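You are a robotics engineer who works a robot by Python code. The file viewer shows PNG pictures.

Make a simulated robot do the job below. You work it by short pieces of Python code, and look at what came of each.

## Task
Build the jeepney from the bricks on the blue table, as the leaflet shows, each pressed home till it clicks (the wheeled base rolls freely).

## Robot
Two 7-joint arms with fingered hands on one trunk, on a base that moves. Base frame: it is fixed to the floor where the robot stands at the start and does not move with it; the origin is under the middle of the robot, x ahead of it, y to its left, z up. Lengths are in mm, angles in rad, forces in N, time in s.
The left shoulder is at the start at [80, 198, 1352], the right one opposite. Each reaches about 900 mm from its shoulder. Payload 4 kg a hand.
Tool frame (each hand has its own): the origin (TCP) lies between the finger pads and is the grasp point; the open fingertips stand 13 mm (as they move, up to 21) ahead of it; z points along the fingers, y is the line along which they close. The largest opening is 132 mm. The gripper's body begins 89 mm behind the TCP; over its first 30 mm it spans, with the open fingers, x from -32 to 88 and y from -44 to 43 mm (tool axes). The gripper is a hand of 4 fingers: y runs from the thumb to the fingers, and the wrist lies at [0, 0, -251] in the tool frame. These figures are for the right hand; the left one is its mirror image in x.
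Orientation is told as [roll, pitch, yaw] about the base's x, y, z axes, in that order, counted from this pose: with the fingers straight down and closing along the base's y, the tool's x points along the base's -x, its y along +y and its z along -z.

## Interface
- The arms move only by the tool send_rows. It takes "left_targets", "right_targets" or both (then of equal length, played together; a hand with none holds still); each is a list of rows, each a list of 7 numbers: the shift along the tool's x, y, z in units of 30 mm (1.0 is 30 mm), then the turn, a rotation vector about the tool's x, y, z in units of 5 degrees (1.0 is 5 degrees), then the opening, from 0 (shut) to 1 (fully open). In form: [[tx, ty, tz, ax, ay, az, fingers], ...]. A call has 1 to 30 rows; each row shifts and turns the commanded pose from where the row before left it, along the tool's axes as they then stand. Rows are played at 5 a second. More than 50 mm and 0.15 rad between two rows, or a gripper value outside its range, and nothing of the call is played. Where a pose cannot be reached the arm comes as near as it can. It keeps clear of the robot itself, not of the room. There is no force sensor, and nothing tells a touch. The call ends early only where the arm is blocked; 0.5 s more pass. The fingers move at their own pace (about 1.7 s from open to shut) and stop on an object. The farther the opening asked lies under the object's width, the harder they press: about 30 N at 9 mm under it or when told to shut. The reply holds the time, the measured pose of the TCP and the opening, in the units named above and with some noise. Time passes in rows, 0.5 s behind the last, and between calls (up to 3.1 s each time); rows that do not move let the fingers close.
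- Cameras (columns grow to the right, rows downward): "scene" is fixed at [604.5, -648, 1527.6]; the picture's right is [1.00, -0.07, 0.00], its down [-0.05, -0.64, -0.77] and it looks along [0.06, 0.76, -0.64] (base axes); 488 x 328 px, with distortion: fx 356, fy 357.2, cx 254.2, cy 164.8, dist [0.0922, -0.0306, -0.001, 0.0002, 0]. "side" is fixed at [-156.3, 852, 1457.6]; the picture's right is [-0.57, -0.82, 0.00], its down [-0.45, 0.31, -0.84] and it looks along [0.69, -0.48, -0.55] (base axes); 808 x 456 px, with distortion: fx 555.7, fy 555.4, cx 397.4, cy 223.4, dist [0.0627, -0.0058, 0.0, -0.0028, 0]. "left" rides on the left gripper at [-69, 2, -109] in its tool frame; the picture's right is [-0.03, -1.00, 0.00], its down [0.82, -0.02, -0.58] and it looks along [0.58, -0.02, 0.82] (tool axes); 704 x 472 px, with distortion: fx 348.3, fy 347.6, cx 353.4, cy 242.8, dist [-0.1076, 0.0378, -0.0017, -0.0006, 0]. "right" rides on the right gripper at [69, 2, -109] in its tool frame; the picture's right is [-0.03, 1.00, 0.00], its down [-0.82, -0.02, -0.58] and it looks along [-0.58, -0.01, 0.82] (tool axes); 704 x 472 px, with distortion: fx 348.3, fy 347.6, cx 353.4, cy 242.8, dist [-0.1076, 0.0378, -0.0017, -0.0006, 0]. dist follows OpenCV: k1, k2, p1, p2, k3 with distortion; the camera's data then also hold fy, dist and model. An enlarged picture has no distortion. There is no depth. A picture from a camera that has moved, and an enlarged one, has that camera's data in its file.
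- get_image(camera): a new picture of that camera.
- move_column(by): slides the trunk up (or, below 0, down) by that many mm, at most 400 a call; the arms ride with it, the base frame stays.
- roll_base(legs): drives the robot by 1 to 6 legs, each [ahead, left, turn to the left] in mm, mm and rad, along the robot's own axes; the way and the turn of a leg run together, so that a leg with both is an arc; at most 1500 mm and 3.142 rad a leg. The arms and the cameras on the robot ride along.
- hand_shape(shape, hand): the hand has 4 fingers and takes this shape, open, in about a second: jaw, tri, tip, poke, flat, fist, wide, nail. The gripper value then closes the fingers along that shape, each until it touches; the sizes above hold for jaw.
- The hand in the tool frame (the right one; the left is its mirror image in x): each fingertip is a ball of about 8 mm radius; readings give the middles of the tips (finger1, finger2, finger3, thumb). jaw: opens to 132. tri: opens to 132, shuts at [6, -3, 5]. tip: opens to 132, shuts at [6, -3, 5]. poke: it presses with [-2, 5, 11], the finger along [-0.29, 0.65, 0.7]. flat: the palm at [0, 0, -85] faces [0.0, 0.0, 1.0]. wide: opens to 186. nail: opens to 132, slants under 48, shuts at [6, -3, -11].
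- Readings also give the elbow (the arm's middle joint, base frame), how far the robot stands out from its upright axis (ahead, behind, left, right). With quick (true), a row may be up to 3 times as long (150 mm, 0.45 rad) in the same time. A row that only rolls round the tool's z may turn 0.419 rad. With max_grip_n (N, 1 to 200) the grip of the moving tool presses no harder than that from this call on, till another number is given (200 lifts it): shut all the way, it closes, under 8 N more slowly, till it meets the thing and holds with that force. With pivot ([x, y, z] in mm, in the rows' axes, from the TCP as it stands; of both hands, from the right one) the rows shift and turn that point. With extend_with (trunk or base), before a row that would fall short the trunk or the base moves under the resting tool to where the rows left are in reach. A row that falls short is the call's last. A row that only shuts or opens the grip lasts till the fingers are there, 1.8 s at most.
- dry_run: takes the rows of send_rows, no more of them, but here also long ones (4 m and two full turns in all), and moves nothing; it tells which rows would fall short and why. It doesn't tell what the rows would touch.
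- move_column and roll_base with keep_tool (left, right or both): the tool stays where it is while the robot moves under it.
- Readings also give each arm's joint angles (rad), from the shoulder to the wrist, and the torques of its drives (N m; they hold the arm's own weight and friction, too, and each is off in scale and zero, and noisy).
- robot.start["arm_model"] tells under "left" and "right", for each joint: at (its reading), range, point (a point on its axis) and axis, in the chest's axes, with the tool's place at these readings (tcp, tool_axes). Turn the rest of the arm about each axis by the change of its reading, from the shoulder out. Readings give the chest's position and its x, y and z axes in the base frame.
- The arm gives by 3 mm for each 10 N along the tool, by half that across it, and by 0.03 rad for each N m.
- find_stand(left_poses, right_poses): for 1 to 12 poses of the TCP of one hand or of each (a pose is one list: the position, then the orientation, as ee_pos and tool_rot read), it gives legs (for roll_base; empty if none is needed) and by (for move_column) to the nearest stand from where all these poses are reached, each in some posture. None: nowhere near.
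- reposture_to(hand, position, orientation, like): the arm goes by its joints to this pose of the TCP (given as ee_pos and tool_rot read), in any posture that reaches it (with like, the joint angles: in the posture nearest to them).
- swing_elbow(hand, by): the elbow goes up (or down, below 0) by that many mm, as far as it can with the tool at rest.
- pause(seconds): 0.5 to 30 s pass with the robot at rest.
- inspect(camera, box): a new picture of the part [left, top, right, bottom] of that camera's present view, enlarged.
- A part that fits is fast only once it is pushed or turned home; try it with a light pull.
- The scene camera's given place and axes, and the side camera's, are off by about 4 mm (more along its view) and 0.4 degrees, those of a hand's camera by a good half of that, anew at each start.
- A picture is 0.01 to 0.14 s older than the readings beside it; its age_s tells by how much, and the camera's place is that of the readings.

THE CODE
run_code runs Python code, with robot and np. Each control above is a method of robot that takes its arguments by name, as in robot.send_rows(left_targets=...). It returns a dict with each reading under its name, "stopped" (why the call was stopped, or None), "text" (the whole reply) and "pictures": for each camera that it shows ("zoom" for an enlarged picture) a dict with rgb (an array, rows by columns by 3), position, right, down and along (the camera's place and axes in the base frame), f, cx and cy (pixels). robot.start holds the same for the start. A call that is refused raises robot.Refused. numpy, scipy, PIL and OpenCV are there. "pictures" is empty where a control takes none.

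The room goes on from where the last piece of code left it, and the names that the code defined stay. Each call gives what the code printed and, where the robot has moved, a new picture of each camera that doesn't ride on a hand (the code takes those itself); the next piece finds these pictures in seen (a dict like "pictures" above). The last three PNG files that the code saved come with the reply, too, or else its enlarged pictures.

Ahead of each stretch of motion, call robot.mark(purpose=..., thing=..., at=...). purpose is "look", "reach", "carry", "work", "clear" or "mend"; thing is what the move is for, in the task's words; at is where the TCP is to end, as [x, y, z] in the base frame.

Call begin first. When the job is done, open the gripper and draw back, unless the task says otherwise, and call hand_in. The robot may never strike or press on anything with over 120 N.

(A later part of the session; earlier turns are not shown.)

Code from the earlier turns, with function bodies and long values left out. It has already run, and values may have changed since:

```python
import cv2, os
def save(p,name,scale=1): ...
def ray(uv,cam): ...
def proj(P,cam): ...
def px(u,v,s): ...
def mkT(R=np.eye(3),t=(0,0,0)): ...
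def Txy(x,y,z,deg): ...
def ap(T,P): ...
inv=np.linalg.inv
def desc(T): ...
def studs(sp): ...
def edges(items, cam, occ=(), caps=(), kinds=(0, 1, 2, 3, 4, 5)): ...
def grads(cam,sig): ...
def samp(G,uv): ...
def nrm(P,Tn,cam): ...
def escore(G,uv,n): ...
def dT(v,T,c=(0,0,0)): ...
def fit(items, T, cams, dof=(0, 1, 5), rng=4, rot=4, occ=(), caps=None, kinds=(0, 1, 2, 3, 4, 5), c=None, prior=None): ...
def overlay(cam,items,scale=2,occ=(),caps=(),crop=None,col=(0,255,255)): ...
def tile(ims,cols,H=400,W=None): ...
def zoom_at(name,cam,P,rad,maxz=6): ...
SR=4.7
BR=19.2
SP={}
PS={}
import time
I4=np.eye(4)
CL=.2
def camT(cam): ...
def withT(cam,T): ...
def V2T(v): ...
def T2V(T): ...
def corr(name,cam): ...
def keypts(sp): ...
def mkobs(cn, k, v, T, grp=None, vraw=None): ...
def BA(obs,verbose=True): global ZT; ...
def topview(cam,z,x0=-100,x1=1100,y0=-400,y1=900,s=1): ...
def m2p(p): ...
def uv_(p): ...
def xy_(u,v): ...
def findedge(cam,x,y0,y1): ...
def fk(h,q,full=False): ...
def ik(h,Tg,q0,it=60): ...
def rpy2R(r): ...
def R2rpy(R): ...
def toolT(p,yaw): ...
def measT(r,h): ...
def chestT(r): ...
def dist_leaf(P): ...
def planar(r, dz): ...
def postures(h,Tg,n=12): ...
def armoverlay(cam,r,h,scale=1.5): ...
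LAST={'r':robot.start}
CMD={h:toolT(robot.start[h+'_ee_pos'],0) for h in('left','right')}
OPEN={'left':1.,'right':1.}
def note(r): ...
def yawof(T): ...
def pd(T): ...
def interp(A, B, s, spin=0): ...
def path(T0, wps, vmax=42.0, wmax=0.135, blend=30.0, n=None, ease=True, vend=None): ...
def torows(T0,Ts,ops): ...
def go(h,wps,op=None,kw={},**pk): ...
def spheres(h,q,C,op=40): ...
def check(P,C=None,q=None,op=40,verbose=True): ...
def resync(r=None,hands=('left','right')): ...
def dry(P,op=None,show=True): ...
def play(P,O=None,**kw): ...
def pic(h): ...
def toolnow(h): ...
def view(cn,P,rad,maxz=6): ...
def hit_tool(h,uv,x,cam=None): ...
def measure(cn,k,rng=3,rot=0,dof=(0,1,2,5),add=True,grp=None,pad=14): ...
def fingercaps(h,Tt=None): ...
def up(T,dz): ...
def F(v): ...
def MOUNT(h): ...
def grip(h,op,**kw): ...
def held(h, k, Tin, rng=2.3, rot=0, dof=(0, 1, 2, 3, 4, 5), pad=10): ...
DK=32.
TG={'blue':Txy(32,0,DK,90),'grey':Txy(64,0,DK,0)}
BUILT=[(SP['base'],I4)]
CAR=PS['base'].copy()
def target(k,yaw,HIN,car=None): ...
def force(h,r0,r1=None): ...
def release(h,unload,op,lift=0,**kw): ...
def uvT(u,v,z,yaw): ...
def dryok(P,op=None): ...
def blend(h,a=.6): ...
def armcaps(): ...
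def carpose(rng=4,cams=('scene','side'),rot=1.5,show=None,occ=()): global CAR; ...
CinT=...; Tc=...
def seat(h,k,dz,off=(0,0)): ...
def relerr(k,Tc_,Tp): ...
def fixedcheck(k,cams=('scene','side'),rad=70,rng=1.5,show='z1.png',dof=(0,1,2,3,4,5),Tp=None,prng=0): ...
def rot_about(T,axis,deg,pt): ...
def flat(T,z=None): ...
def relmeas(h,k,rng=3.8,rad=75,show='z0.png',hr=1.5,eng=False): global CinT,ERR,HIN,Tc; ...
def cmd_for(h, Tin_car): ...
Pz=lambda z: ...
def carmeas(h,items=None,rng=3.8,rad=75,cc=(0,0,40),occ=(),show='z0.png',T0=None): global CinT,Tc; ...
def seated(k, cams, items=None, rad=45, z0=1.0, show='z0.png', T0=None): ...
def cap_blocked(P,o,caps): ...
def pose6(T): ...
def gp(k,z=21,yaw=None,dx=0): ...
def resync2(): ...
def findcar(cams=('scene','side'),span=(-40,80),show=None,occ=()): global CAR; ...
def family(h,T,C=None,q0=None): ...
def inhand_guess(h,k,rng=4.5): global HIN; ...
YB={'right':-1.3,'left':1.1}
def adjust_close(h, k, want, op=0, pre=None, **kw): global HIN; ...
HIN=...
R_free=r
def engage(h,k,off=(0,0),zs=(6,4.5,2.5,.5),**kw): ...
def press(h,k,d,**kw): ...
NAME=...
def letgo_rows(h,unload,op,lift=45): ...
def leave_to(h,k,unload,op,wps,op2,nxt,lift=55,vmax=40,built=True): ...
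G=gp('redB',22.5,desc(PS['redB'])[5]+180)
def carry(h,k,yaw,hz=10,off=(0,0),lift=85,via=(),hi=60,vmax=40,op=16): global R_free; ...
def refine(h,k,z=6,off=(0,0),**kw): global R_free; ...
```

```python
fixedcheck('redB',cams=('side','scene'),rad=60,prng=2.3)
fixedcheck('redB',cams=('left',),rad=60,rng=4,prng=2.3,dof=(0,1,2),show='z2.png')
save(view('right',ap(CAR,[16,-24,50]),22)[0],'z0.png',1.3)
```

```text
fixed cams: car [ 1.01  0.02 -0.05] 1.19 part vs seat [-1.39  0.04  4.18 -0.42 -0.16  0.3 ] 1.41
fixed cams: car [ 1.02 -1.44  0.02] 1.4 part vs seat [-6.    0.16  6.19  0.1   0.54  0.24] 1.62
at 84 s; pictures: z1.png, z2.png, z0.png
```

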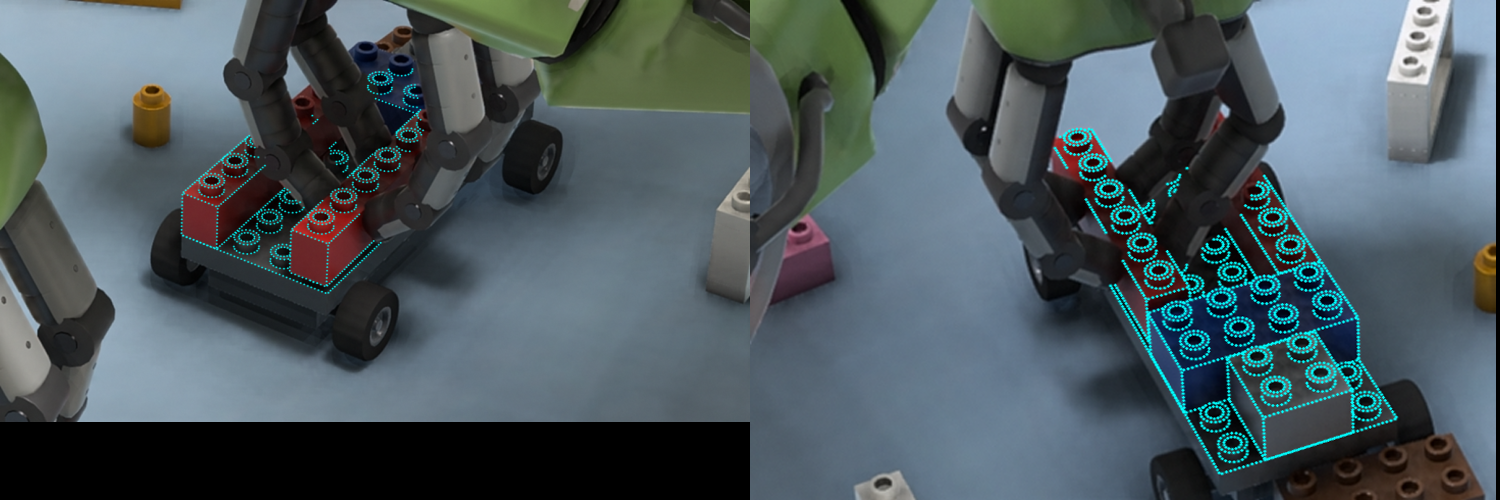

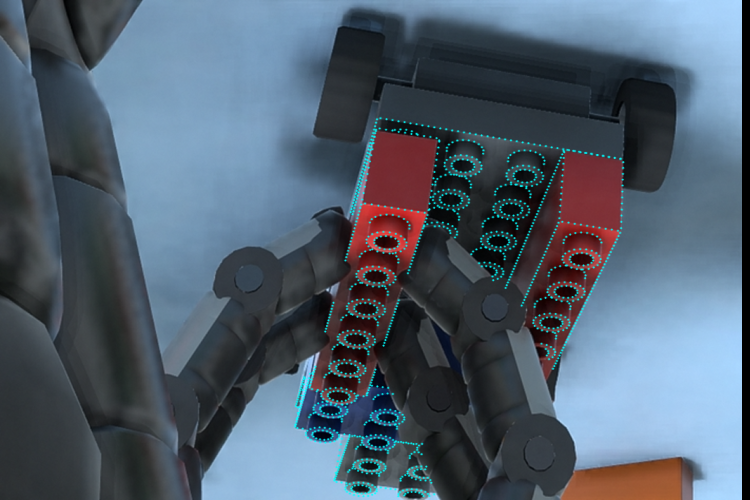

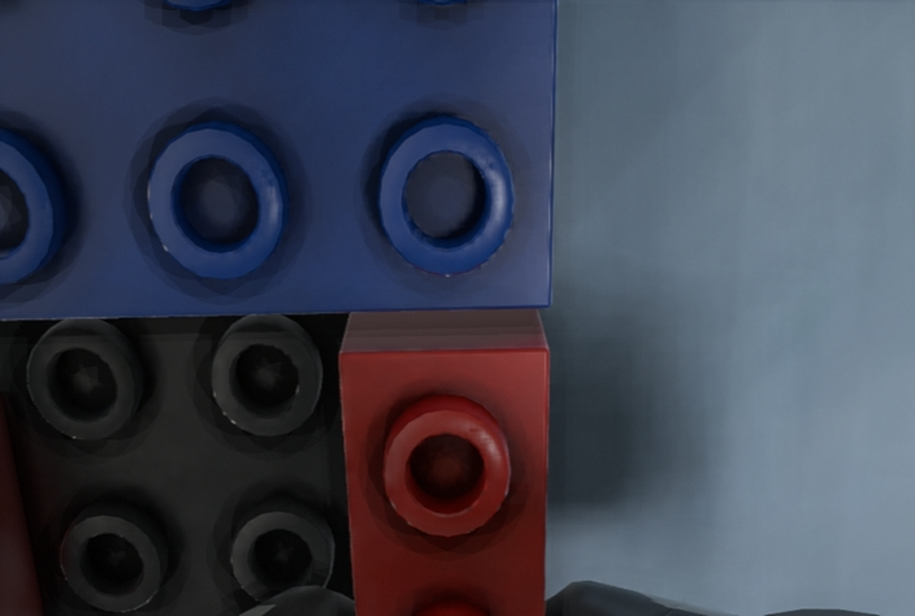

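```python
def relmulti(h,k,cams=('scene','side'),eng=False,show='z0.png',hr=1.5,rng=3.8,dof=(0,1,2,3,4,5),rad=70):
    global HIN,CinT,ERR,Tc,CAR
    Tt=toolnow(h);cc=TG[k][:3,3];acaps=armcaps();fc=fingercaps(h,Tt)
    Tp=Tt@HIN;vh,_=view(h,ap(Tp,[0,0,SP[k][2]*.8]),SP[k][0]*7+10)
    Tp,s=fit([(SP[k],I4)],Tp,[vh],dof=dof,rng=hr,rot=0,caps=[fc]);HIN=inv(Tt)@Tp
    T0=CAR.copy()
    if eng: T0[:2,3]+=(Tp[:3,3]-ap(CAR,cc))[:2]
    v,_=view(h,ap(T0,cc),75);occ=[(SP[k],Tp)]
    T,s=fit(BUILT,T0,[v],rng=rng,rot=0,occ=occ,caps=[fc],c=cc)
    if s<1.0:
        T2,s2=fit(BUILT,T0,[v],rng=9,rot=0,occ=occ,caps=[fc],c=cc)
        if s2>s: T=T2
    T,s=fit(BUILT,T,[v],dof=(0,1,2,5),rng=0,occ=occ,caps=[fc],c=cc)
    T6,s=fit(BUILT,T,[v],dof=(0,1,2,3,4,5),rng=0,occ=occ,caps=[fc],c=cc);T=interp(T,T6,.5)
    Tc=T;CinT=inv(Tt)@T;rel=inv(T)@Tp;e1=relerr(k,I4,rel)
    tocar=lambda cam,T: withT(cam,inv(T)@camT(cam))
    tc=lambda caps,T: [(ap(inv(T),c),r) for c,r in caps]
    V=[tocar(vh,T)];CP=[tc(fc,T)];shown=[(tocar(v,T),tc(fc,T))];sc_=[round(s,2)]
    if len(cams):
        vs=[view(c,ap(T,cc+[0,0,5]),rad)[0] for c in cams];Tf0=flat(T,CAR[2,3])
        Tf,sf=fit(BUILT,Tf0,vs,rng=3,rot=0,occ=[(SP[k],Tf0@rel)],caps=[acaps]*len(vs),c=cc)
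        if sf>.95: CAR=Tf
        for vv in vs:
            if len(edges([(sp,Tf@Tr) for sp,Tr in BUILT],vv,[(SP[k],Tf@rel)],acaps)[0])<120: sc_.append('-');continue
            Ti,si=fit(BUILT,Tf,[vv],dof=(0,1),rng=0,occ=[(SP[k],Tf@rel)],caps=[acaps],c=cc);sc_.append(round(si,2))
            if si>.95: V.append(tocar(vv,Ti));CP.append(tc(acaps,Ti));shown.append((V[-1],CP[-1]))
    rel,s=fit([(SP[k],I4)],rel,V,dof=dof,rng=0,occ=BUILT,caps=CP)
    rel,s=fit([(SP[k],I4)],rel,V,dof=dof,rng=0,occ=BUILT,caps=CP)
    ERR=relerr(k,I4,rel);HIN=CinT@rel
    print('hand only',e1,'\nall cams ',ERR,round(s,2),'car scores',*sc_,'HIN',HIN[:3,3],'car',desc(CAR)[[0,1,5]])
    if show: save(tile([overlay(a,BUILT+[(SP[k],rel)],1.3,caps=b) for a,b in shown],len(shown),400,600),show)
relmeas=relmulti
t0=time.time();relmeas('right','redB');print(time.time()-t0)
```

```text
hand only [-1.41  0.09  4.05 -0.51 -0.12  0.19] 
all cams  [-1.37  0.06  4.09 -0.51 -0.19  0.23] 1.4 car scores 1.11 1.19 1.19 HIN [-0.19 -1.42 19.37] car [592.14 197.58 -69.61]
17.37402105331421
at 84 s; pictures: z0.png
```

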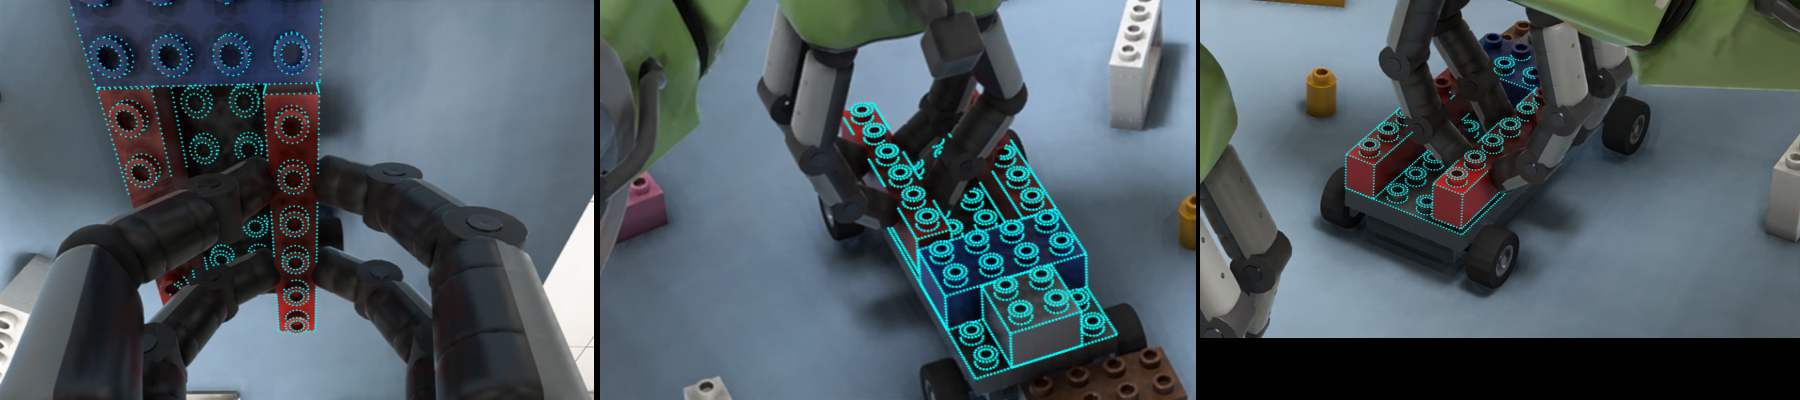

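```python
robot.mark(purpose='mend',thing=NAME['redB'],at=F(seat('right','redB',0)[:3,3]))
A=CMD['right'];B=up(seat('right','redB',ERR[2],(-.2,0)),5.3)
R_free=play({'right':[up(A,3),up(A,5.3),B]});relmeas('right','redB')
```

```text
right at [559.4  218.9  805.6    0.8   -0.4  110.52] err [ 2.46  1.19 -2.13  0.03  0.22 -0.36] w 13.2 t 85.2
hand only [-0.39  0.62  5.05 -0.24 -0.02 -0.3 ] 
all cams  [-0.4   0.63  5.1  -0.13  0.04 -0.26] 1.39 car scores 1.09 1.19 1.14 HIN [-0.29 -1.45 19.57] car [592.46 196.79 -69.61]
at 85 s; pictures: scene, side, z0.png
```

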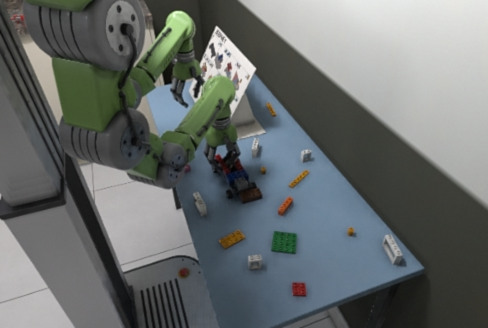

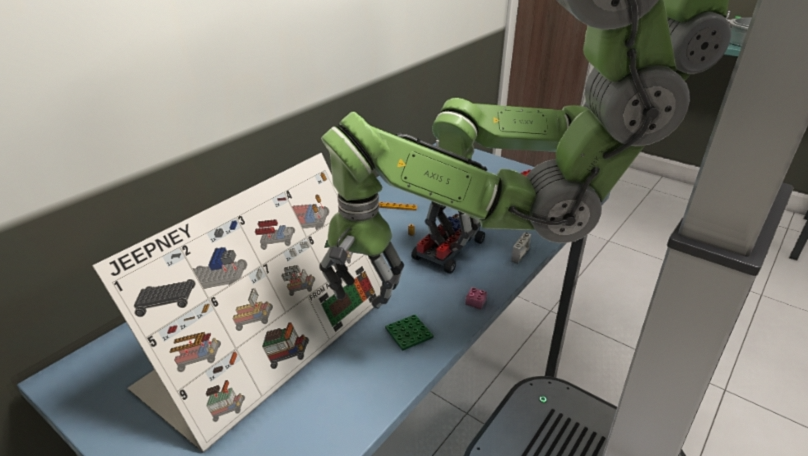

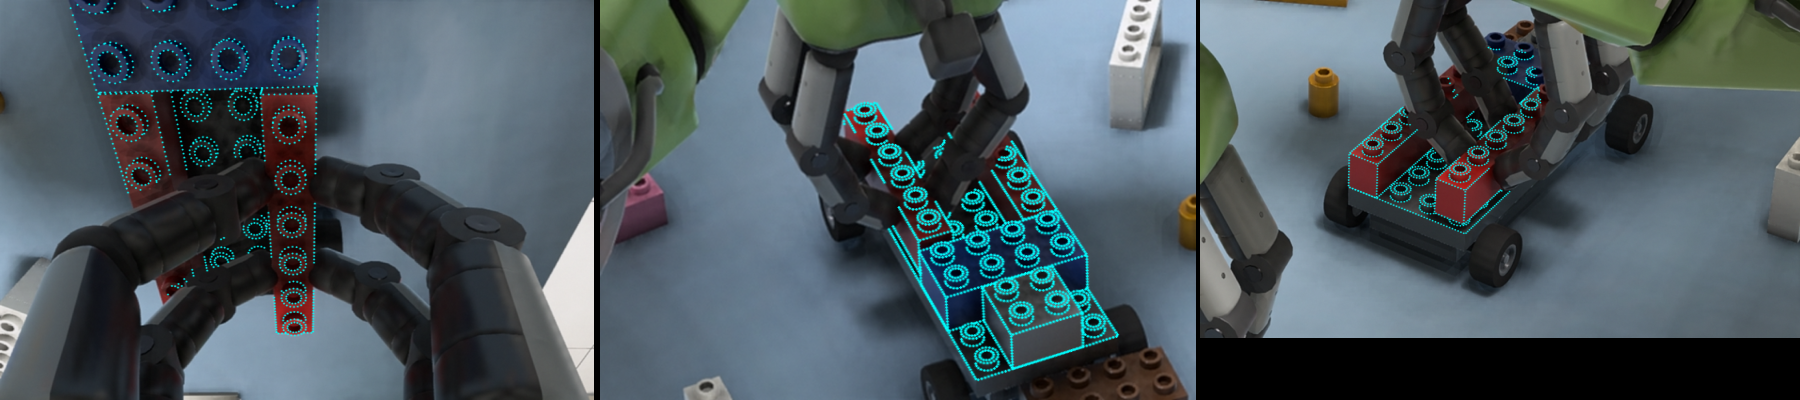

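```python
r=engage('right','redB',(0.1,.3),zs=(4.3,2.5,.5))
if np.abs(ERR[:2]).max()<.45 and ERR[2]<3.7: r=press('right','redB',10)
```

```text
right at [559.8  218.4  803.9    0.97  -0.34 111.04] err [ 3.06  1.28  0.78  0.34  0.23 -0.1 ] w 13.2 t 86.1
hand only [ 0.22  0.02  3.53  0.01 -0.08  0.  ] 
all cams  [0.1  0.06 3.36 0.13 0.01 0.04] 1.4 car scores 1.17 1.19 1.21 HIN [-0.29 -1.64 19.55] car [592.41 197.14 -69.54]
F [ 1.04  1.52 -4.94]
right at [559.   220.3  800.7    0.4   -0.63 110.87] err [ 2.26  3.18  7.58 -0.23 -0.05 -0.27] w 13.4 t 87.1
hand only [ 0.49  0.13  0.32  0.18 -0.39 -0.04] 
all cams  [ 0.09  0.24 -0.06  0.41 -0.11 -0.03] 1.37 car scores 1.17 1.17 1.18 HIN [-0.21 -1.68 18.95] car [592.07 198.49 -69.44]
F [  0.74  -0.68 -16.01] [[18.1, 13.6, 4.0], [-18.1, 12.4, 4.6], [-17.5, -11.9, 3.8], [19.3, -12.1, 3.6]]
at 87 s; pictures: scene, side, z0.png
```

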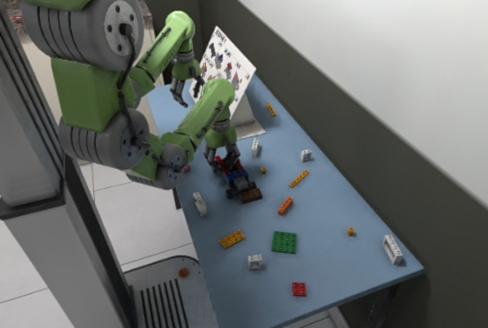

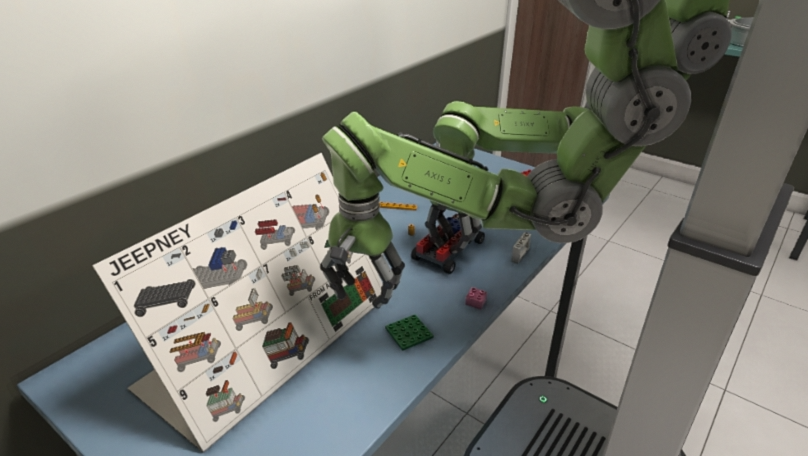

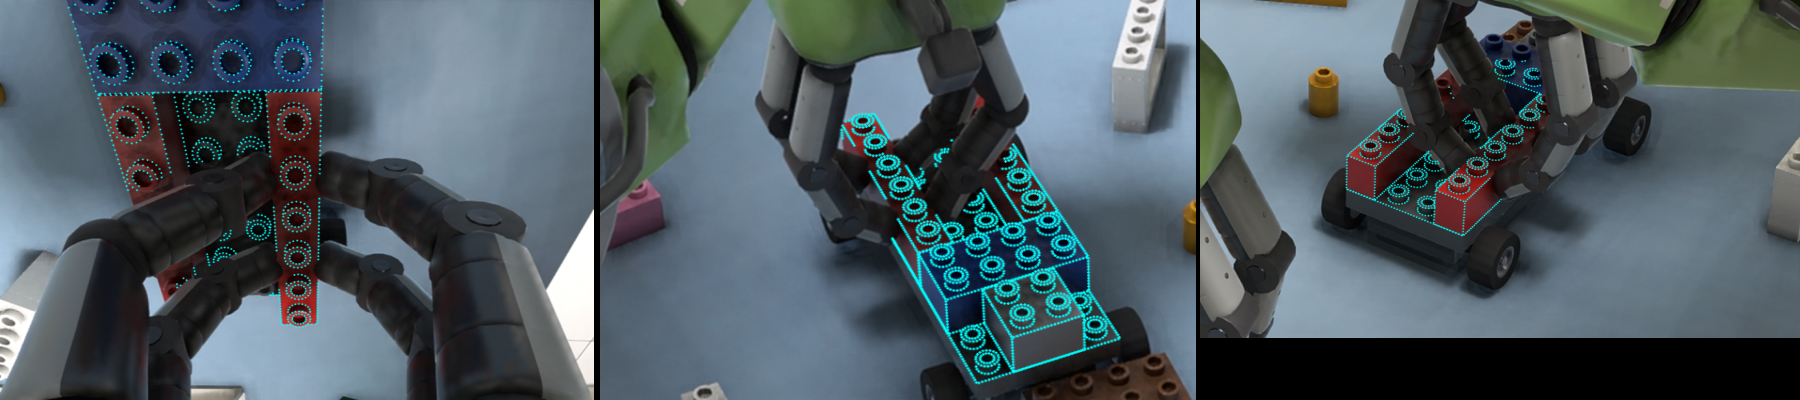

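```python
SP['lampA']=SP['lampB']=(1,1,BR,'round')
TG['lampA']=Txy(72,24,DK,0);TG['lampB']=Txy(72,-24,DK,0)
yA=desc(CAR)[5]+75
G=gp('lampA',24.5,yA,dx=-18)
r=leave_to('right','redB',7.8,23,[up(G,55),up(G,2)],32,('reach',NAME['lampA']),lift=60)
blend('right');findcar(span=(-24,24))
def tipoverlay(h,P,rad=30,scale=1.6,items=None):
    Tt=toolnow(h);v,_=view(h,P,rad);im=overlay(v,items,scale) if items else cv2.resize(v['rgb'],None,fx=scale,fy=scale)
    for t in LAST['r'][h+'_fingertips']:
        c=ap(Tt,t);d=c-v['position'];d/=np.linalg.norm(d);a=np.cross(d,[0,0,1.]);a/=np.linalg.norm(a);b=np.cross(d,a)
        Q=c+8*(np.cos(np.arange(60)*np.pi/30)[:,None]*a+np.sin(np.arange(60)*np.pi/30)[:,None]*b)
        for u,w in (proj(Q,v)+.5)*scale-.5: cv2.circle(im,(int(u),int(w)),1,(255,255,0),-1)
    return im
T,im=measure('right','lampA',rng=4.5,dof=(0,1),add=False);HIN=inv(toolnow('right'))@T;print(HIN[:3,3],r['right_fingertips'])
save(tipoverlay('right',ap(toolnow('right'),[5,0,5]),42,items=[(SP['lampA'],T)]),'z0.png')
```

```text
{'leaf': 146.03, 'wall': 185.57, 'arms': 155.16, 'ik': 0.01, 'j7': 1.72} {'right': array([-0.55,  0.28,  0.22,  1.07,  2.52,  1.91,  1.72])}
j3 [ 118.77 -173.29 -161.1 ] j4 [ 214.7 -113.9 -290.6]
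DRY: every row is in reach
right at [558.2  216.9  816.     0.8   -0.63 110.87] err [ 1.46 -0.22 -0.92  0.17 -0.05 -0.27] w 22.5 t 90.0
right at [712.5  229.6  774.9   -0.11   0.4    5.21] err [ 3.32  0.91 -0.4  -0.11  0.4  -0.34] w 32.1 t 93.9
[[  1.26   2.     0.  ]
 [  1.01  18.     0.  ]
 [  0.99 -14.     0.  ]]
car [592.44 196.6  -69.4 ] moved [-0.11 -0.32  0.04] 1.41
right lampA [-0.21 -0.44  0.73] [-0.21 -0.43  0.    0.73] 1.41
[21.29 -1.77 26.92] [[19.0, 24.0, 4.2], [-17.8, 24.1, 5.7], [-17.3, -24.3, 4.7], [18.3, -23.3, 4.9]]
at 94 s; pictures: scene, side, z0.png
```

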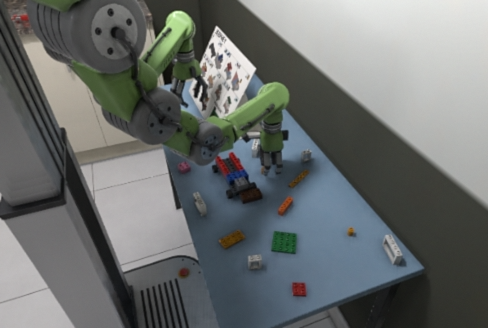

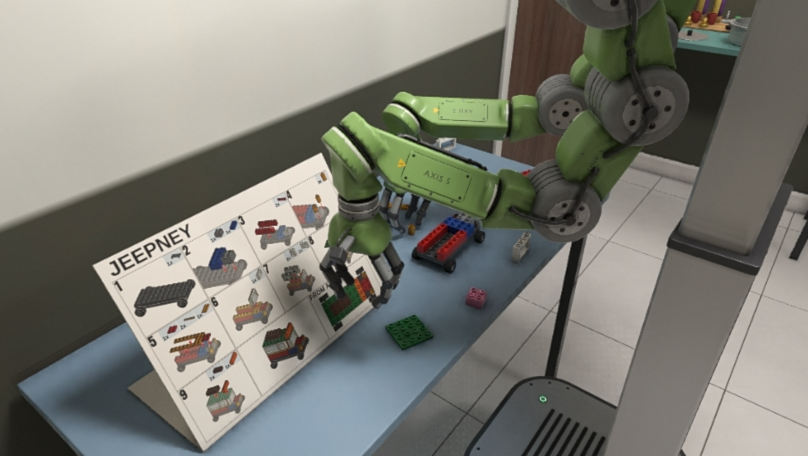

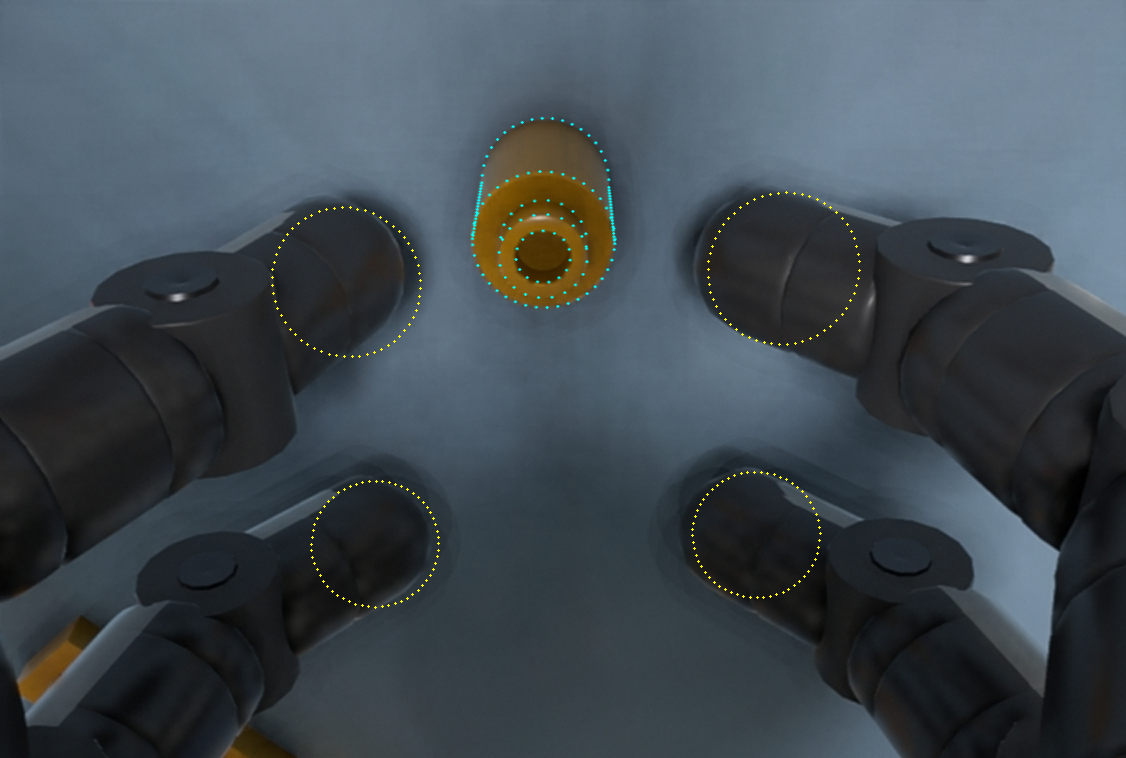

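```python
def lampalign(h,k,want,op):
    global HIN
    d=HIN[:3,3]-np.array([want[0],want[1]+YB[h],want[2]]);A=CMD[h]@mkT(t=d)
    r=play({h:[A,A]},{h:op});T,im=measure(h,k,rng=3,dof=(0,1),add=False);HIN=inv(toolnow(h))@T
    Ts=[measure(c,k,rng=1.5,dof=(0,1),add=False)[0] for c in ('scene',)]
    print('in hand',HIN[:3,3],r[h+'_fingertips'],'by reading',ap(inv(measT(r,h)),PS[k][:3,3]))
    save(tipoverlay(h,ap(toolnow(h),[want[0]*.5,0,5]),36,items=[(SP[k],T)]),'z0.png')
lampalign('right','lampA',(18.8,0,23.6),24)
```

```text
right at [710.1  226.8  772.1   -0.11   0.23   5.27] err [ 1.44 -1.88  0.19 -0.06  0.02 -0.03] w 22.4 t 94.7
right lampA [ 0.32 -3.44  0.25] [ 0.32 -3.44  0.    0.25] 1.35
scene lampA [ 0.34 -2.13  0.06] [ 0.34 -2.13  0.    0.06] 0.61
in hand [18.63 -2.73 24.37] [[18.1, 17.0, 3.1], [-18.2, 15.0, 4.2], [-17.2, -13.8, 4.3], [17.6, -18.4, 4.1]] by reading [18.65  1.92 23.38]
at 95 s; pictures: scene, side, z0.png
```

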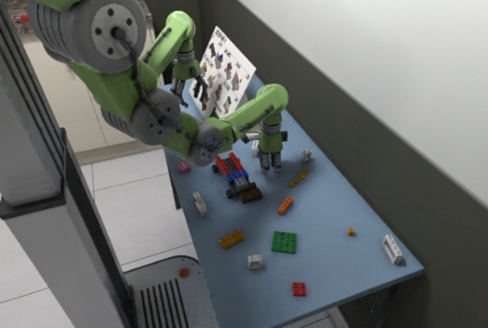

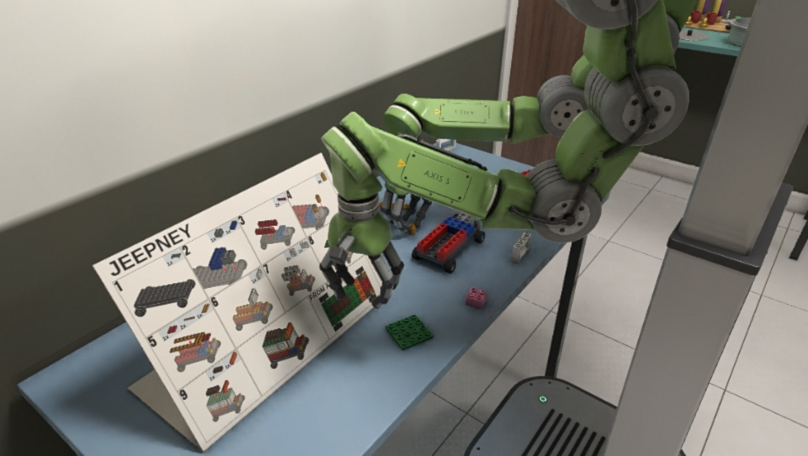

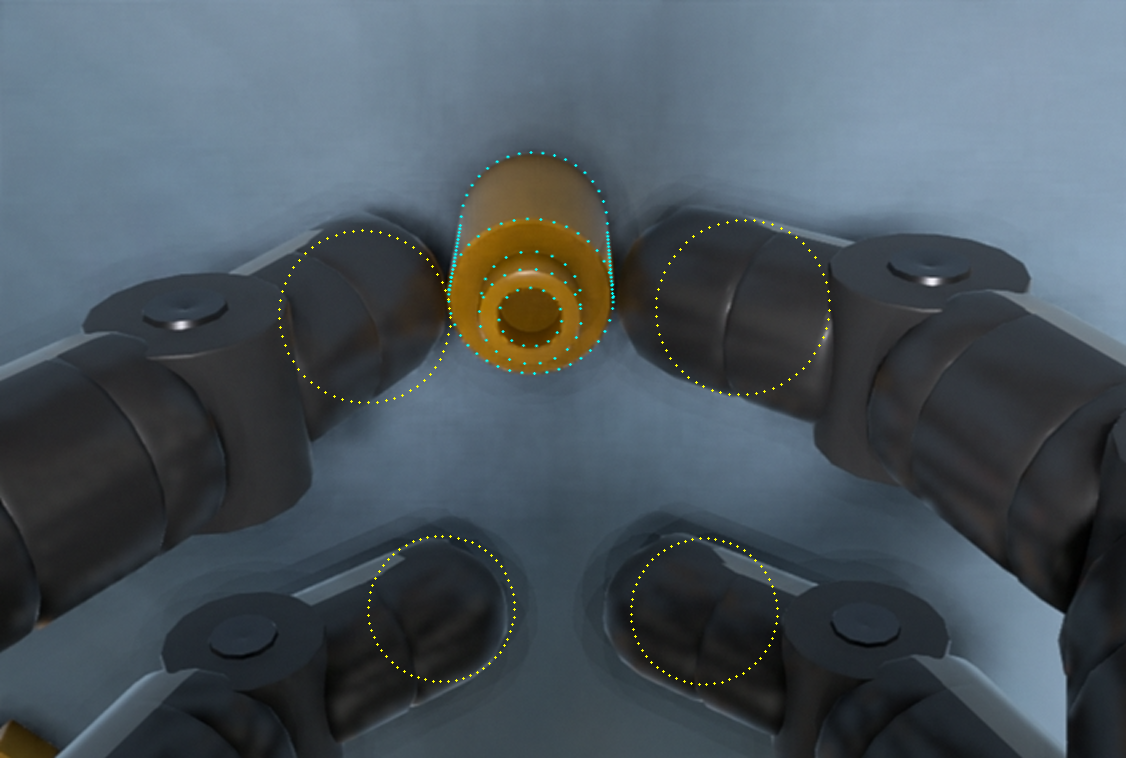

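```python
A=up(CMD['right'],-1.5);HIN=mkT(t=(0,0,-1.5))@HIN
r=play({'right':[A,A]},{'right':[24,0]},max_grip_n=15);print(r['right_fingertips'])
HIN,im=held('right','lampA',HIN,dof=(0,1,3,4))
save(tipoverlay('right',ap(toolnow('right'),[9,0,5]),36,items=[(SP['lampA'],toolnow('right')@HIN)]),'z0.png')
save(view('side',PS['lampA'][:3,3]+[0,0,20],30)[0],'z1.png',1.5)
```

```text
right at [708.7  228.2  769.8   -0.11   0.23   5.27] err [ 0.04 -0.48 -0.61 -0.06  0.02 -0.03] w 6.1 t 96.0
[[17.5, 14.8, 6.3], [-18.3, 6.8, 5.7], [-17.7, -7.0, 5.2], [18.4, -13.0, 6.2]]
lampA in hand [17.86 -0.83 22.86] [-0.2  0.4 26.6] 1.35
at 96 s; pictures: scene, side, z0.png, z1.png
```

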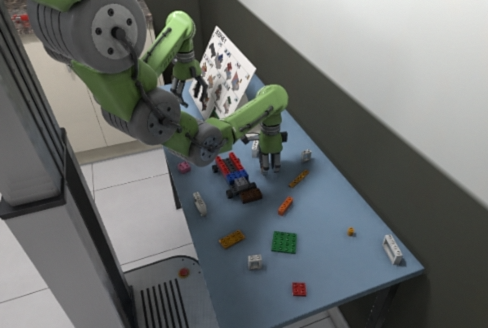

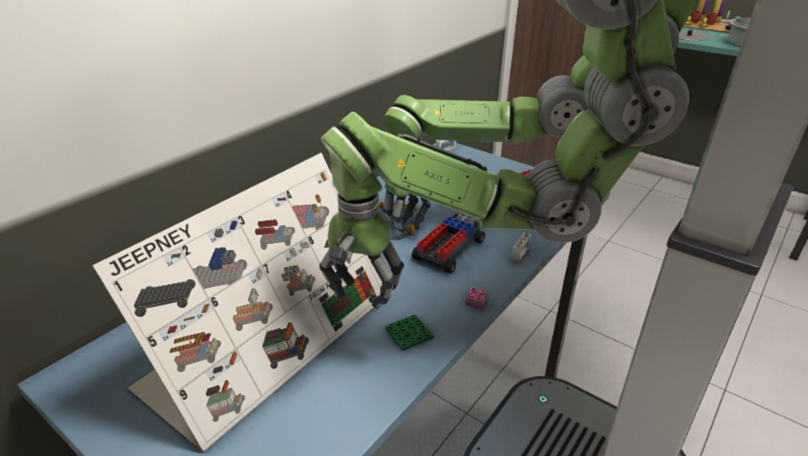

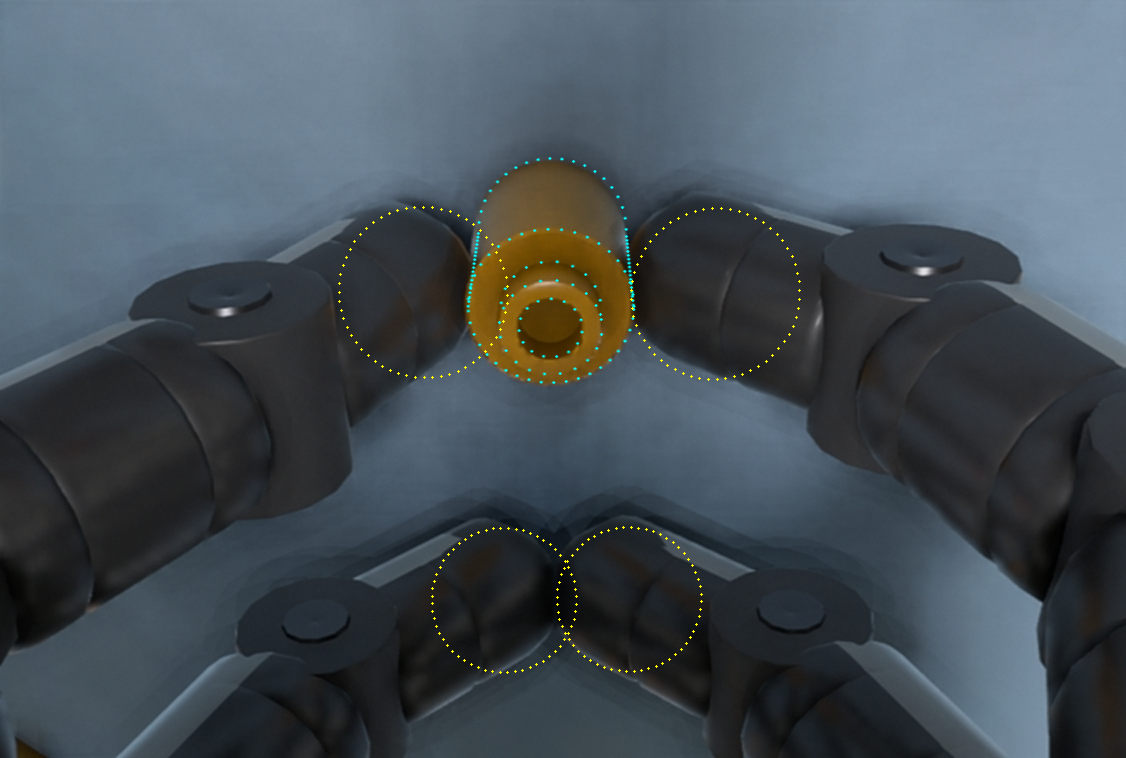

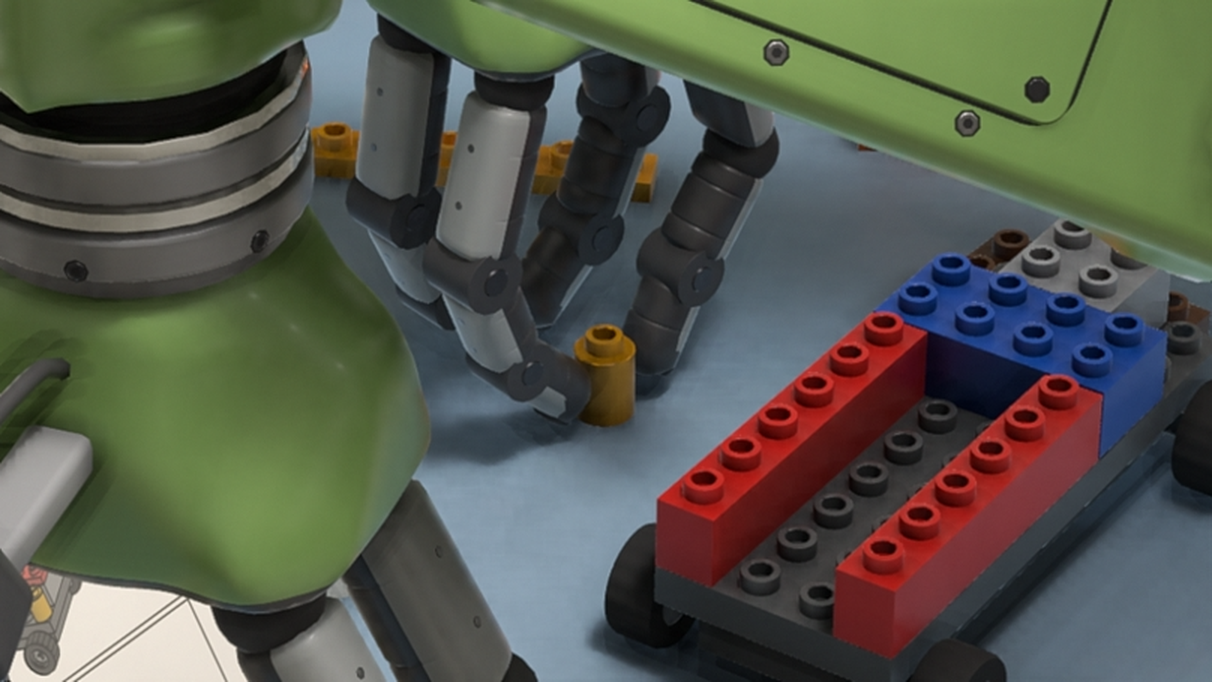

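```python
Tt=toolnow('right');v,vr=view('right',ap(Tt,[9,0,5]),36)
Ti=inv(Tt)
def ht(uv,x):
    o=ap(Ti,v['position']);d=ray(uv,v)@Ti[:3,:3].T;return o+d*((x-o[0])/d[:,:1])
print(ht([px(922,258,1.6),px(230,296,1.6)],27.5),ht([px(790,610,1.6),px(315,621,1.6)],-8.5))
print('disc edges',ht([px(824,258,1.6),px(1020,270,1.6)],27))
def sdist(P,items):
    d=np.full(len(P),1e9)
    for sp,T in items:
        p=ap(inv(T),P);nx,ny,h,kind=sp
        def cyl(c,r,z0,z1):
            q=np.c_[np.linalg.norm(p[:,:2]-c,axis=1)-r,np.abs(p[:,2]-(z0+z1)/2)-(z1-z0)/2];return np.linalg.norm(np.maximum(q,0),axis=1)+np.minimum(q.max(1),0)
        if kind=='round': d=np.minimum(d,cyl(0,7.8,0,h))
        else:
            q=np.abs(p-[0,0,h/2])-[nx*8-CL,ny*8-CL,h/2];d=np.minimum(d,np.linalg.norm(np.maximum(q,0),axis=1)+np.minimum(q.max(1),0))
        for s in studs(sp): d=np.minimum(d,cyl(s,SR,h,h+4.4))
    return d
def finger_pts(x,sy,tip,dj):
    t=np.array([x,sy*tip[0],tip[1]]);d=np.array([x,sy*dj[0],dj[1]]);k=np.array([x,sy*(dj[0]+13),dj[1]-29])
    return np.vstack([np.linspace(t,d,8),np.linspace(d,k,8)])
for hb in (-2.6,-1,0.5):
  for th in (0,10,15,20,25):
    out=[]
    for zs in (3.3,0):
        T=toolT([72,24,DK+zs+19.2+hb+6.3],90-th)@mkT(t=(-18,0,0))
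        out+=[sdist(ap(T,finger_pts(18,sy,(14.2,6.3),(30,-7.5))),BUILT).min()-8.1 for sy in(1,-1)]
    print(hb,th,'engaged rear/front, seated rear/front',np.array(out))
```

```text
[[ 27.5   29.51  -9.81]
 [ 27.5  -25.94 -14.13]] [[ -8.5   21.69  -9.48]
 [ -8.5  -24.58  -9.75]]
disc edges [[ 27.    21.92  -8.13]
 [ 27.    37.01 -11.52]]
-2.6 0 engaged rear/front, seated rear/front [-2.26  2.33 -4.72  2.3 ]
-2.6 10 engaged rear/front, seated rear/front [-1.37  0.36 -3.58  0.33]
-2.6 15 engaged rear/front, seated rear/front [-0.42 -0.62 -2.95 -0.65]
-2.6 20 engaged rear/front, seated rear/front [-0.1  -1.59 -2.52 -1.63]
-2.6 25 engaged rear/front, seated rear/front [ 0.38 -2.53 -1.85 -2.57]
-1 0 engaged rear/front, seated rear/front [-1.03  2.55 -3.33  2.3 ]
-1 10 engaged rear/front, seated rear/front [-0.27  0.64 -2.43  0.33]
-1 15 engaged rear/front, seated rear/front [ 0.64 -0.3  -1.8  -0.65]
-1 20 engaged rear/front, seated rear/front [ 1.   -1.23 -1.44 -1.63]
-1 25 engaged rear/front, seated rear/front [ 1.46 -2.11 -0.87 -2.57]
0.5 0 engaged rear/front, seated rear/front [ 0.16  2.97 -2.4   2.31]
0.5 10 engaged rear/front, seated rear/front [ 0.86  1.15 -1.49  0.35]
0.5 15 engaged rear/front, seated rear/front [ 1.7   0.26 -0.57 -0.64]
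0.5 20 engaged rear/front, seated rear/front [ 2.08 -0.59 -0.27 -1.61]
0.5 25 engaged rear/front, seated rear/front [ 2.5  -1.39  0.22 -2.55]
at 96 s; pictures: 690_zoom.png
```

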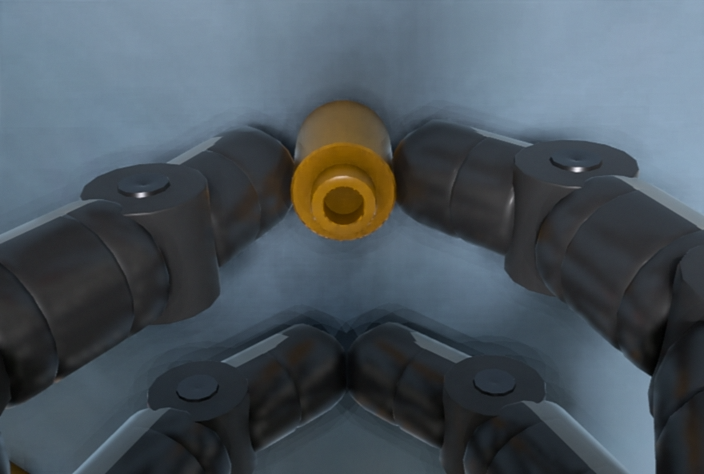

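```python
def holdpose(z): # left tool in the car frame, rear finger pair z above touching the wall studs
    T=toolT([0,0,0],180);T=rot_about(T,[0,1,0],-20,[0,0,0]);T[:3,3]=np.array([-64,0,DK+19.2+11.7+z])-T[:3,:3]@np.array([-18,0,5.]);return T
def lamp_target(k,psi):
    # upright lamp on its seat, with the tool at heading psi in the car frame
    global HIN
    T=TG[k]@inv(HIN);d=psi-yawof(T);TG[k]=TG[k]@Txy(0,0,0,d);return CAR@TG[k]@inv(HIN)
G=lamp_target('lampA',79);print(pd(G),pd(CAR@holdpose(0)))
blend('left');A=CMD['right']
PL_=path(CMD['left'],[uvT(178,690,880,-240),CAR@holdpose(45),CAR@holdpose(8)],vmax=28)
PR_=path(A,[up(A,75),up(G,60),up(G,30)],n=len(PL_))
P={'left':PL_,'right':PR_};q=check(P,op=24);_,pp,_=fk('left',q['left'],True);print(pp[2],pp[3],pp[5]);dry(P)
check({'left':[CAR@holdpose(0)],'right':[G]},q=q,op=20)
```

```text
[657.55 141.53 803.83  -0.28  -0.34   9.6 ] [575.27 242.28 822.62   0.    20.   110.6 ]
{'leaf': 42.23, 'wall': 185.12, 'arms': 58.15, 'ik': 0.0, 'j7': 2.4} {'left': array([-0.04, -0.51,  0.53,  1.76,  1.1 , -2.16, -2.23]), 'right': array([-0.51, -0.18,  0.51,  1.5 ,  2.28,  2.32,  1.37])}
[  -2.43  200.59 -146.65] [  38.14  198.85 -313.59] [ 343.67  185.37 -284.37]
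DRY: every row is in reach
{'leaf': 79.07, 'wall': 262.6, 'arms': 57.31, 'ik': 0.01, 'j7': 2.25} {'left': array([-0.04, -0.5 ,  0.51,  1.75,  1.08, -2.13, -2.25]), 'right': array([-0.51, -0.15,  0.43,  1.48,  2.37,  2.19,  1.45])}
at 96 s; pictures: scene, side
```

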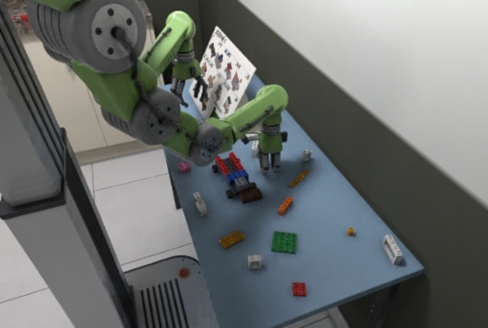

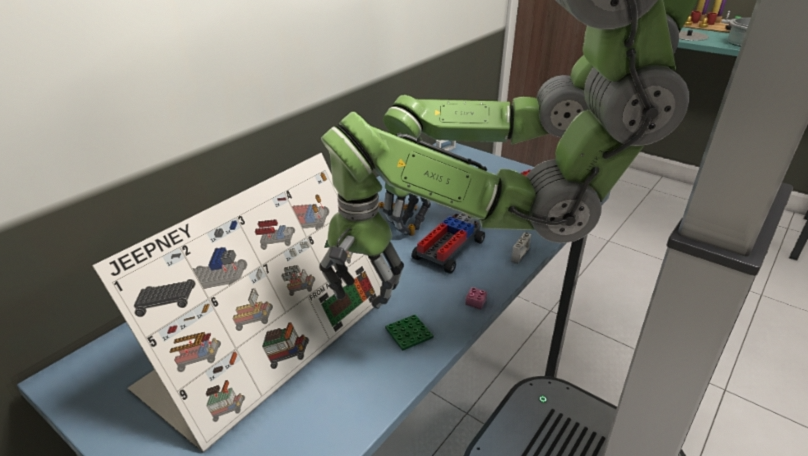

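```python
robot.mark(purpose='carry',thing=NAME['lampA'],at=F(G[:3,3]))
R_free=play(P,{'left':32});print(R_free['left_joint angles'],R_free['left_fingertips'],R_free['right_fingertips'])
carmeas('left',cc=(-30,0,50),show='z1.png');CinL=CinT.copy()
relmeas('right','lampA',dof=(0,1,2,3,4))
```

```text
left at [578.8  243.6  829.1    0.    20.23 110.7 ] err [ 3.53  1.32 -1.52  0.    0.23  0.1 ] w 31.2 t 99.2
right at [658.2  140.   832.5   -0.46  -0.29   9.28] err [ 0.65 -1.53 -1.33 -0.18  0.06 -0.31] w 6.5 t 99.2
[-0.042, -0.513, 0.555, 1.742, 1.105, -2.157, -2.229] [[-18.3, 23.5, 4.6], [17.7, 23.3, 6.0], [17.9, -23.5, 4.9], [-19.3, -24.1, 5.1]] [[18.1, 13.2, 5.2], [-18.3, 5.5, 3.8], [-18.3, -4.7, 3.7], [17.8, -12.3, 4.7]]
car moved [ 1.04 -1.72  1.61 -0.13 -0.08  0.01] 1.5 tool in car [ -47.99    2.2    79.47   -0.2    20.12 -179.93]
hand only [ 0.49 -0.61 30.95  0.83 -0.78 -0.25] 
all cams  [ 0.41 -0.97 31.95  1.09 -0.75 -0.25] 1.58 car scores 1.29 1.31 1.2 HIN [18.5  -1.23 19.36] car [592.49 196.54 -69.42]
at 99 s; pictures: scene, side, z1.png, z0.png
```

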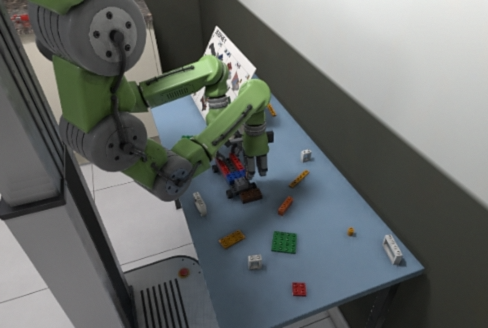

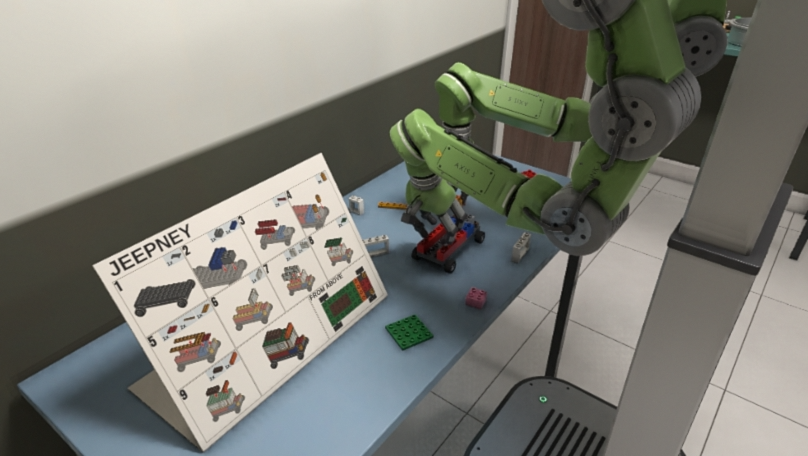

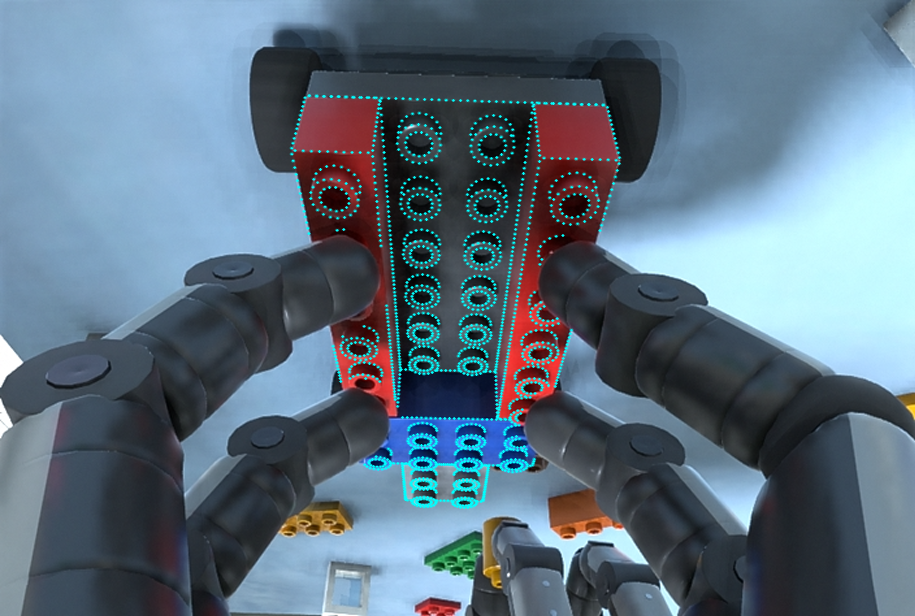

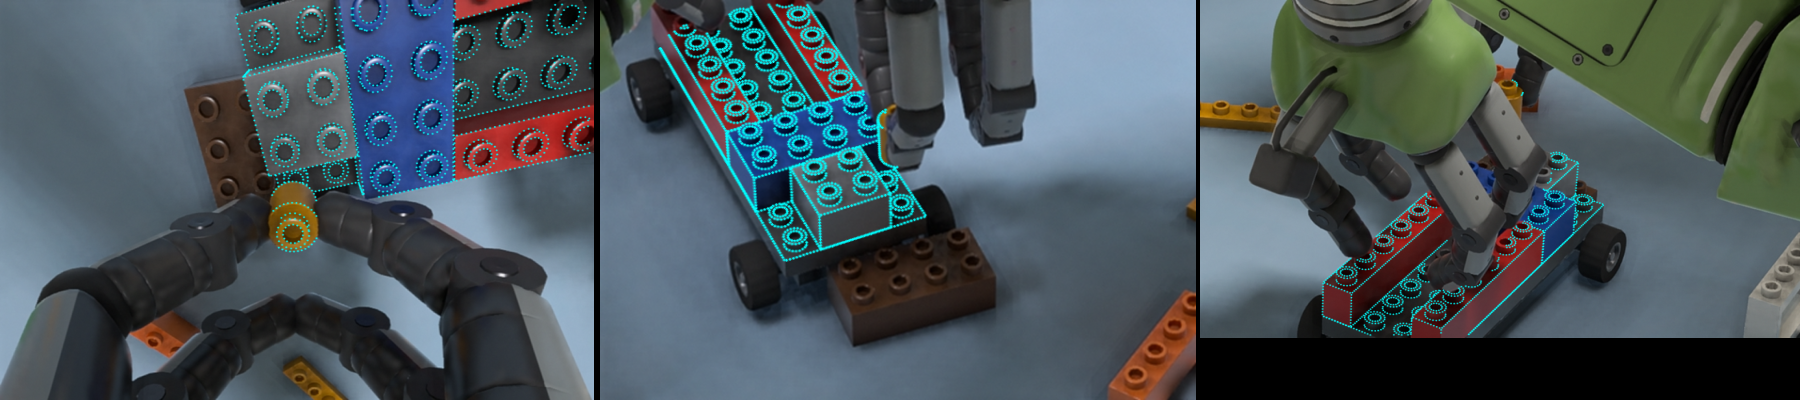

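```python
relmeas('right','lampA',dof=(0,1,2,3,4),cams=('scene','side','left'),rad=45)
Tt=toolnow('right');p=ap(CAR@inv(CinT),HIN[:3,3])
save(view('left',p+[0,0,10],30)[0],'z1.png',1.4)
v,_=view('right',ap(Tt,[9,0,5]),36);save(v,'z2.png',1.6)
```

```text
hand only [ 0.51 -0.54 30.81  0.85 -0.78 -0.23] 
all cams  [ 0.38 -0.94 32.29  1.38 -0.76 -0.23] 1.54 car scores 1.31 1.31 1.2 1.32 HIN [18.5 -1.2 19. ] car [592.5  196.55 -69.41]
at 99 s; pictures: z1.png, z2.png
```

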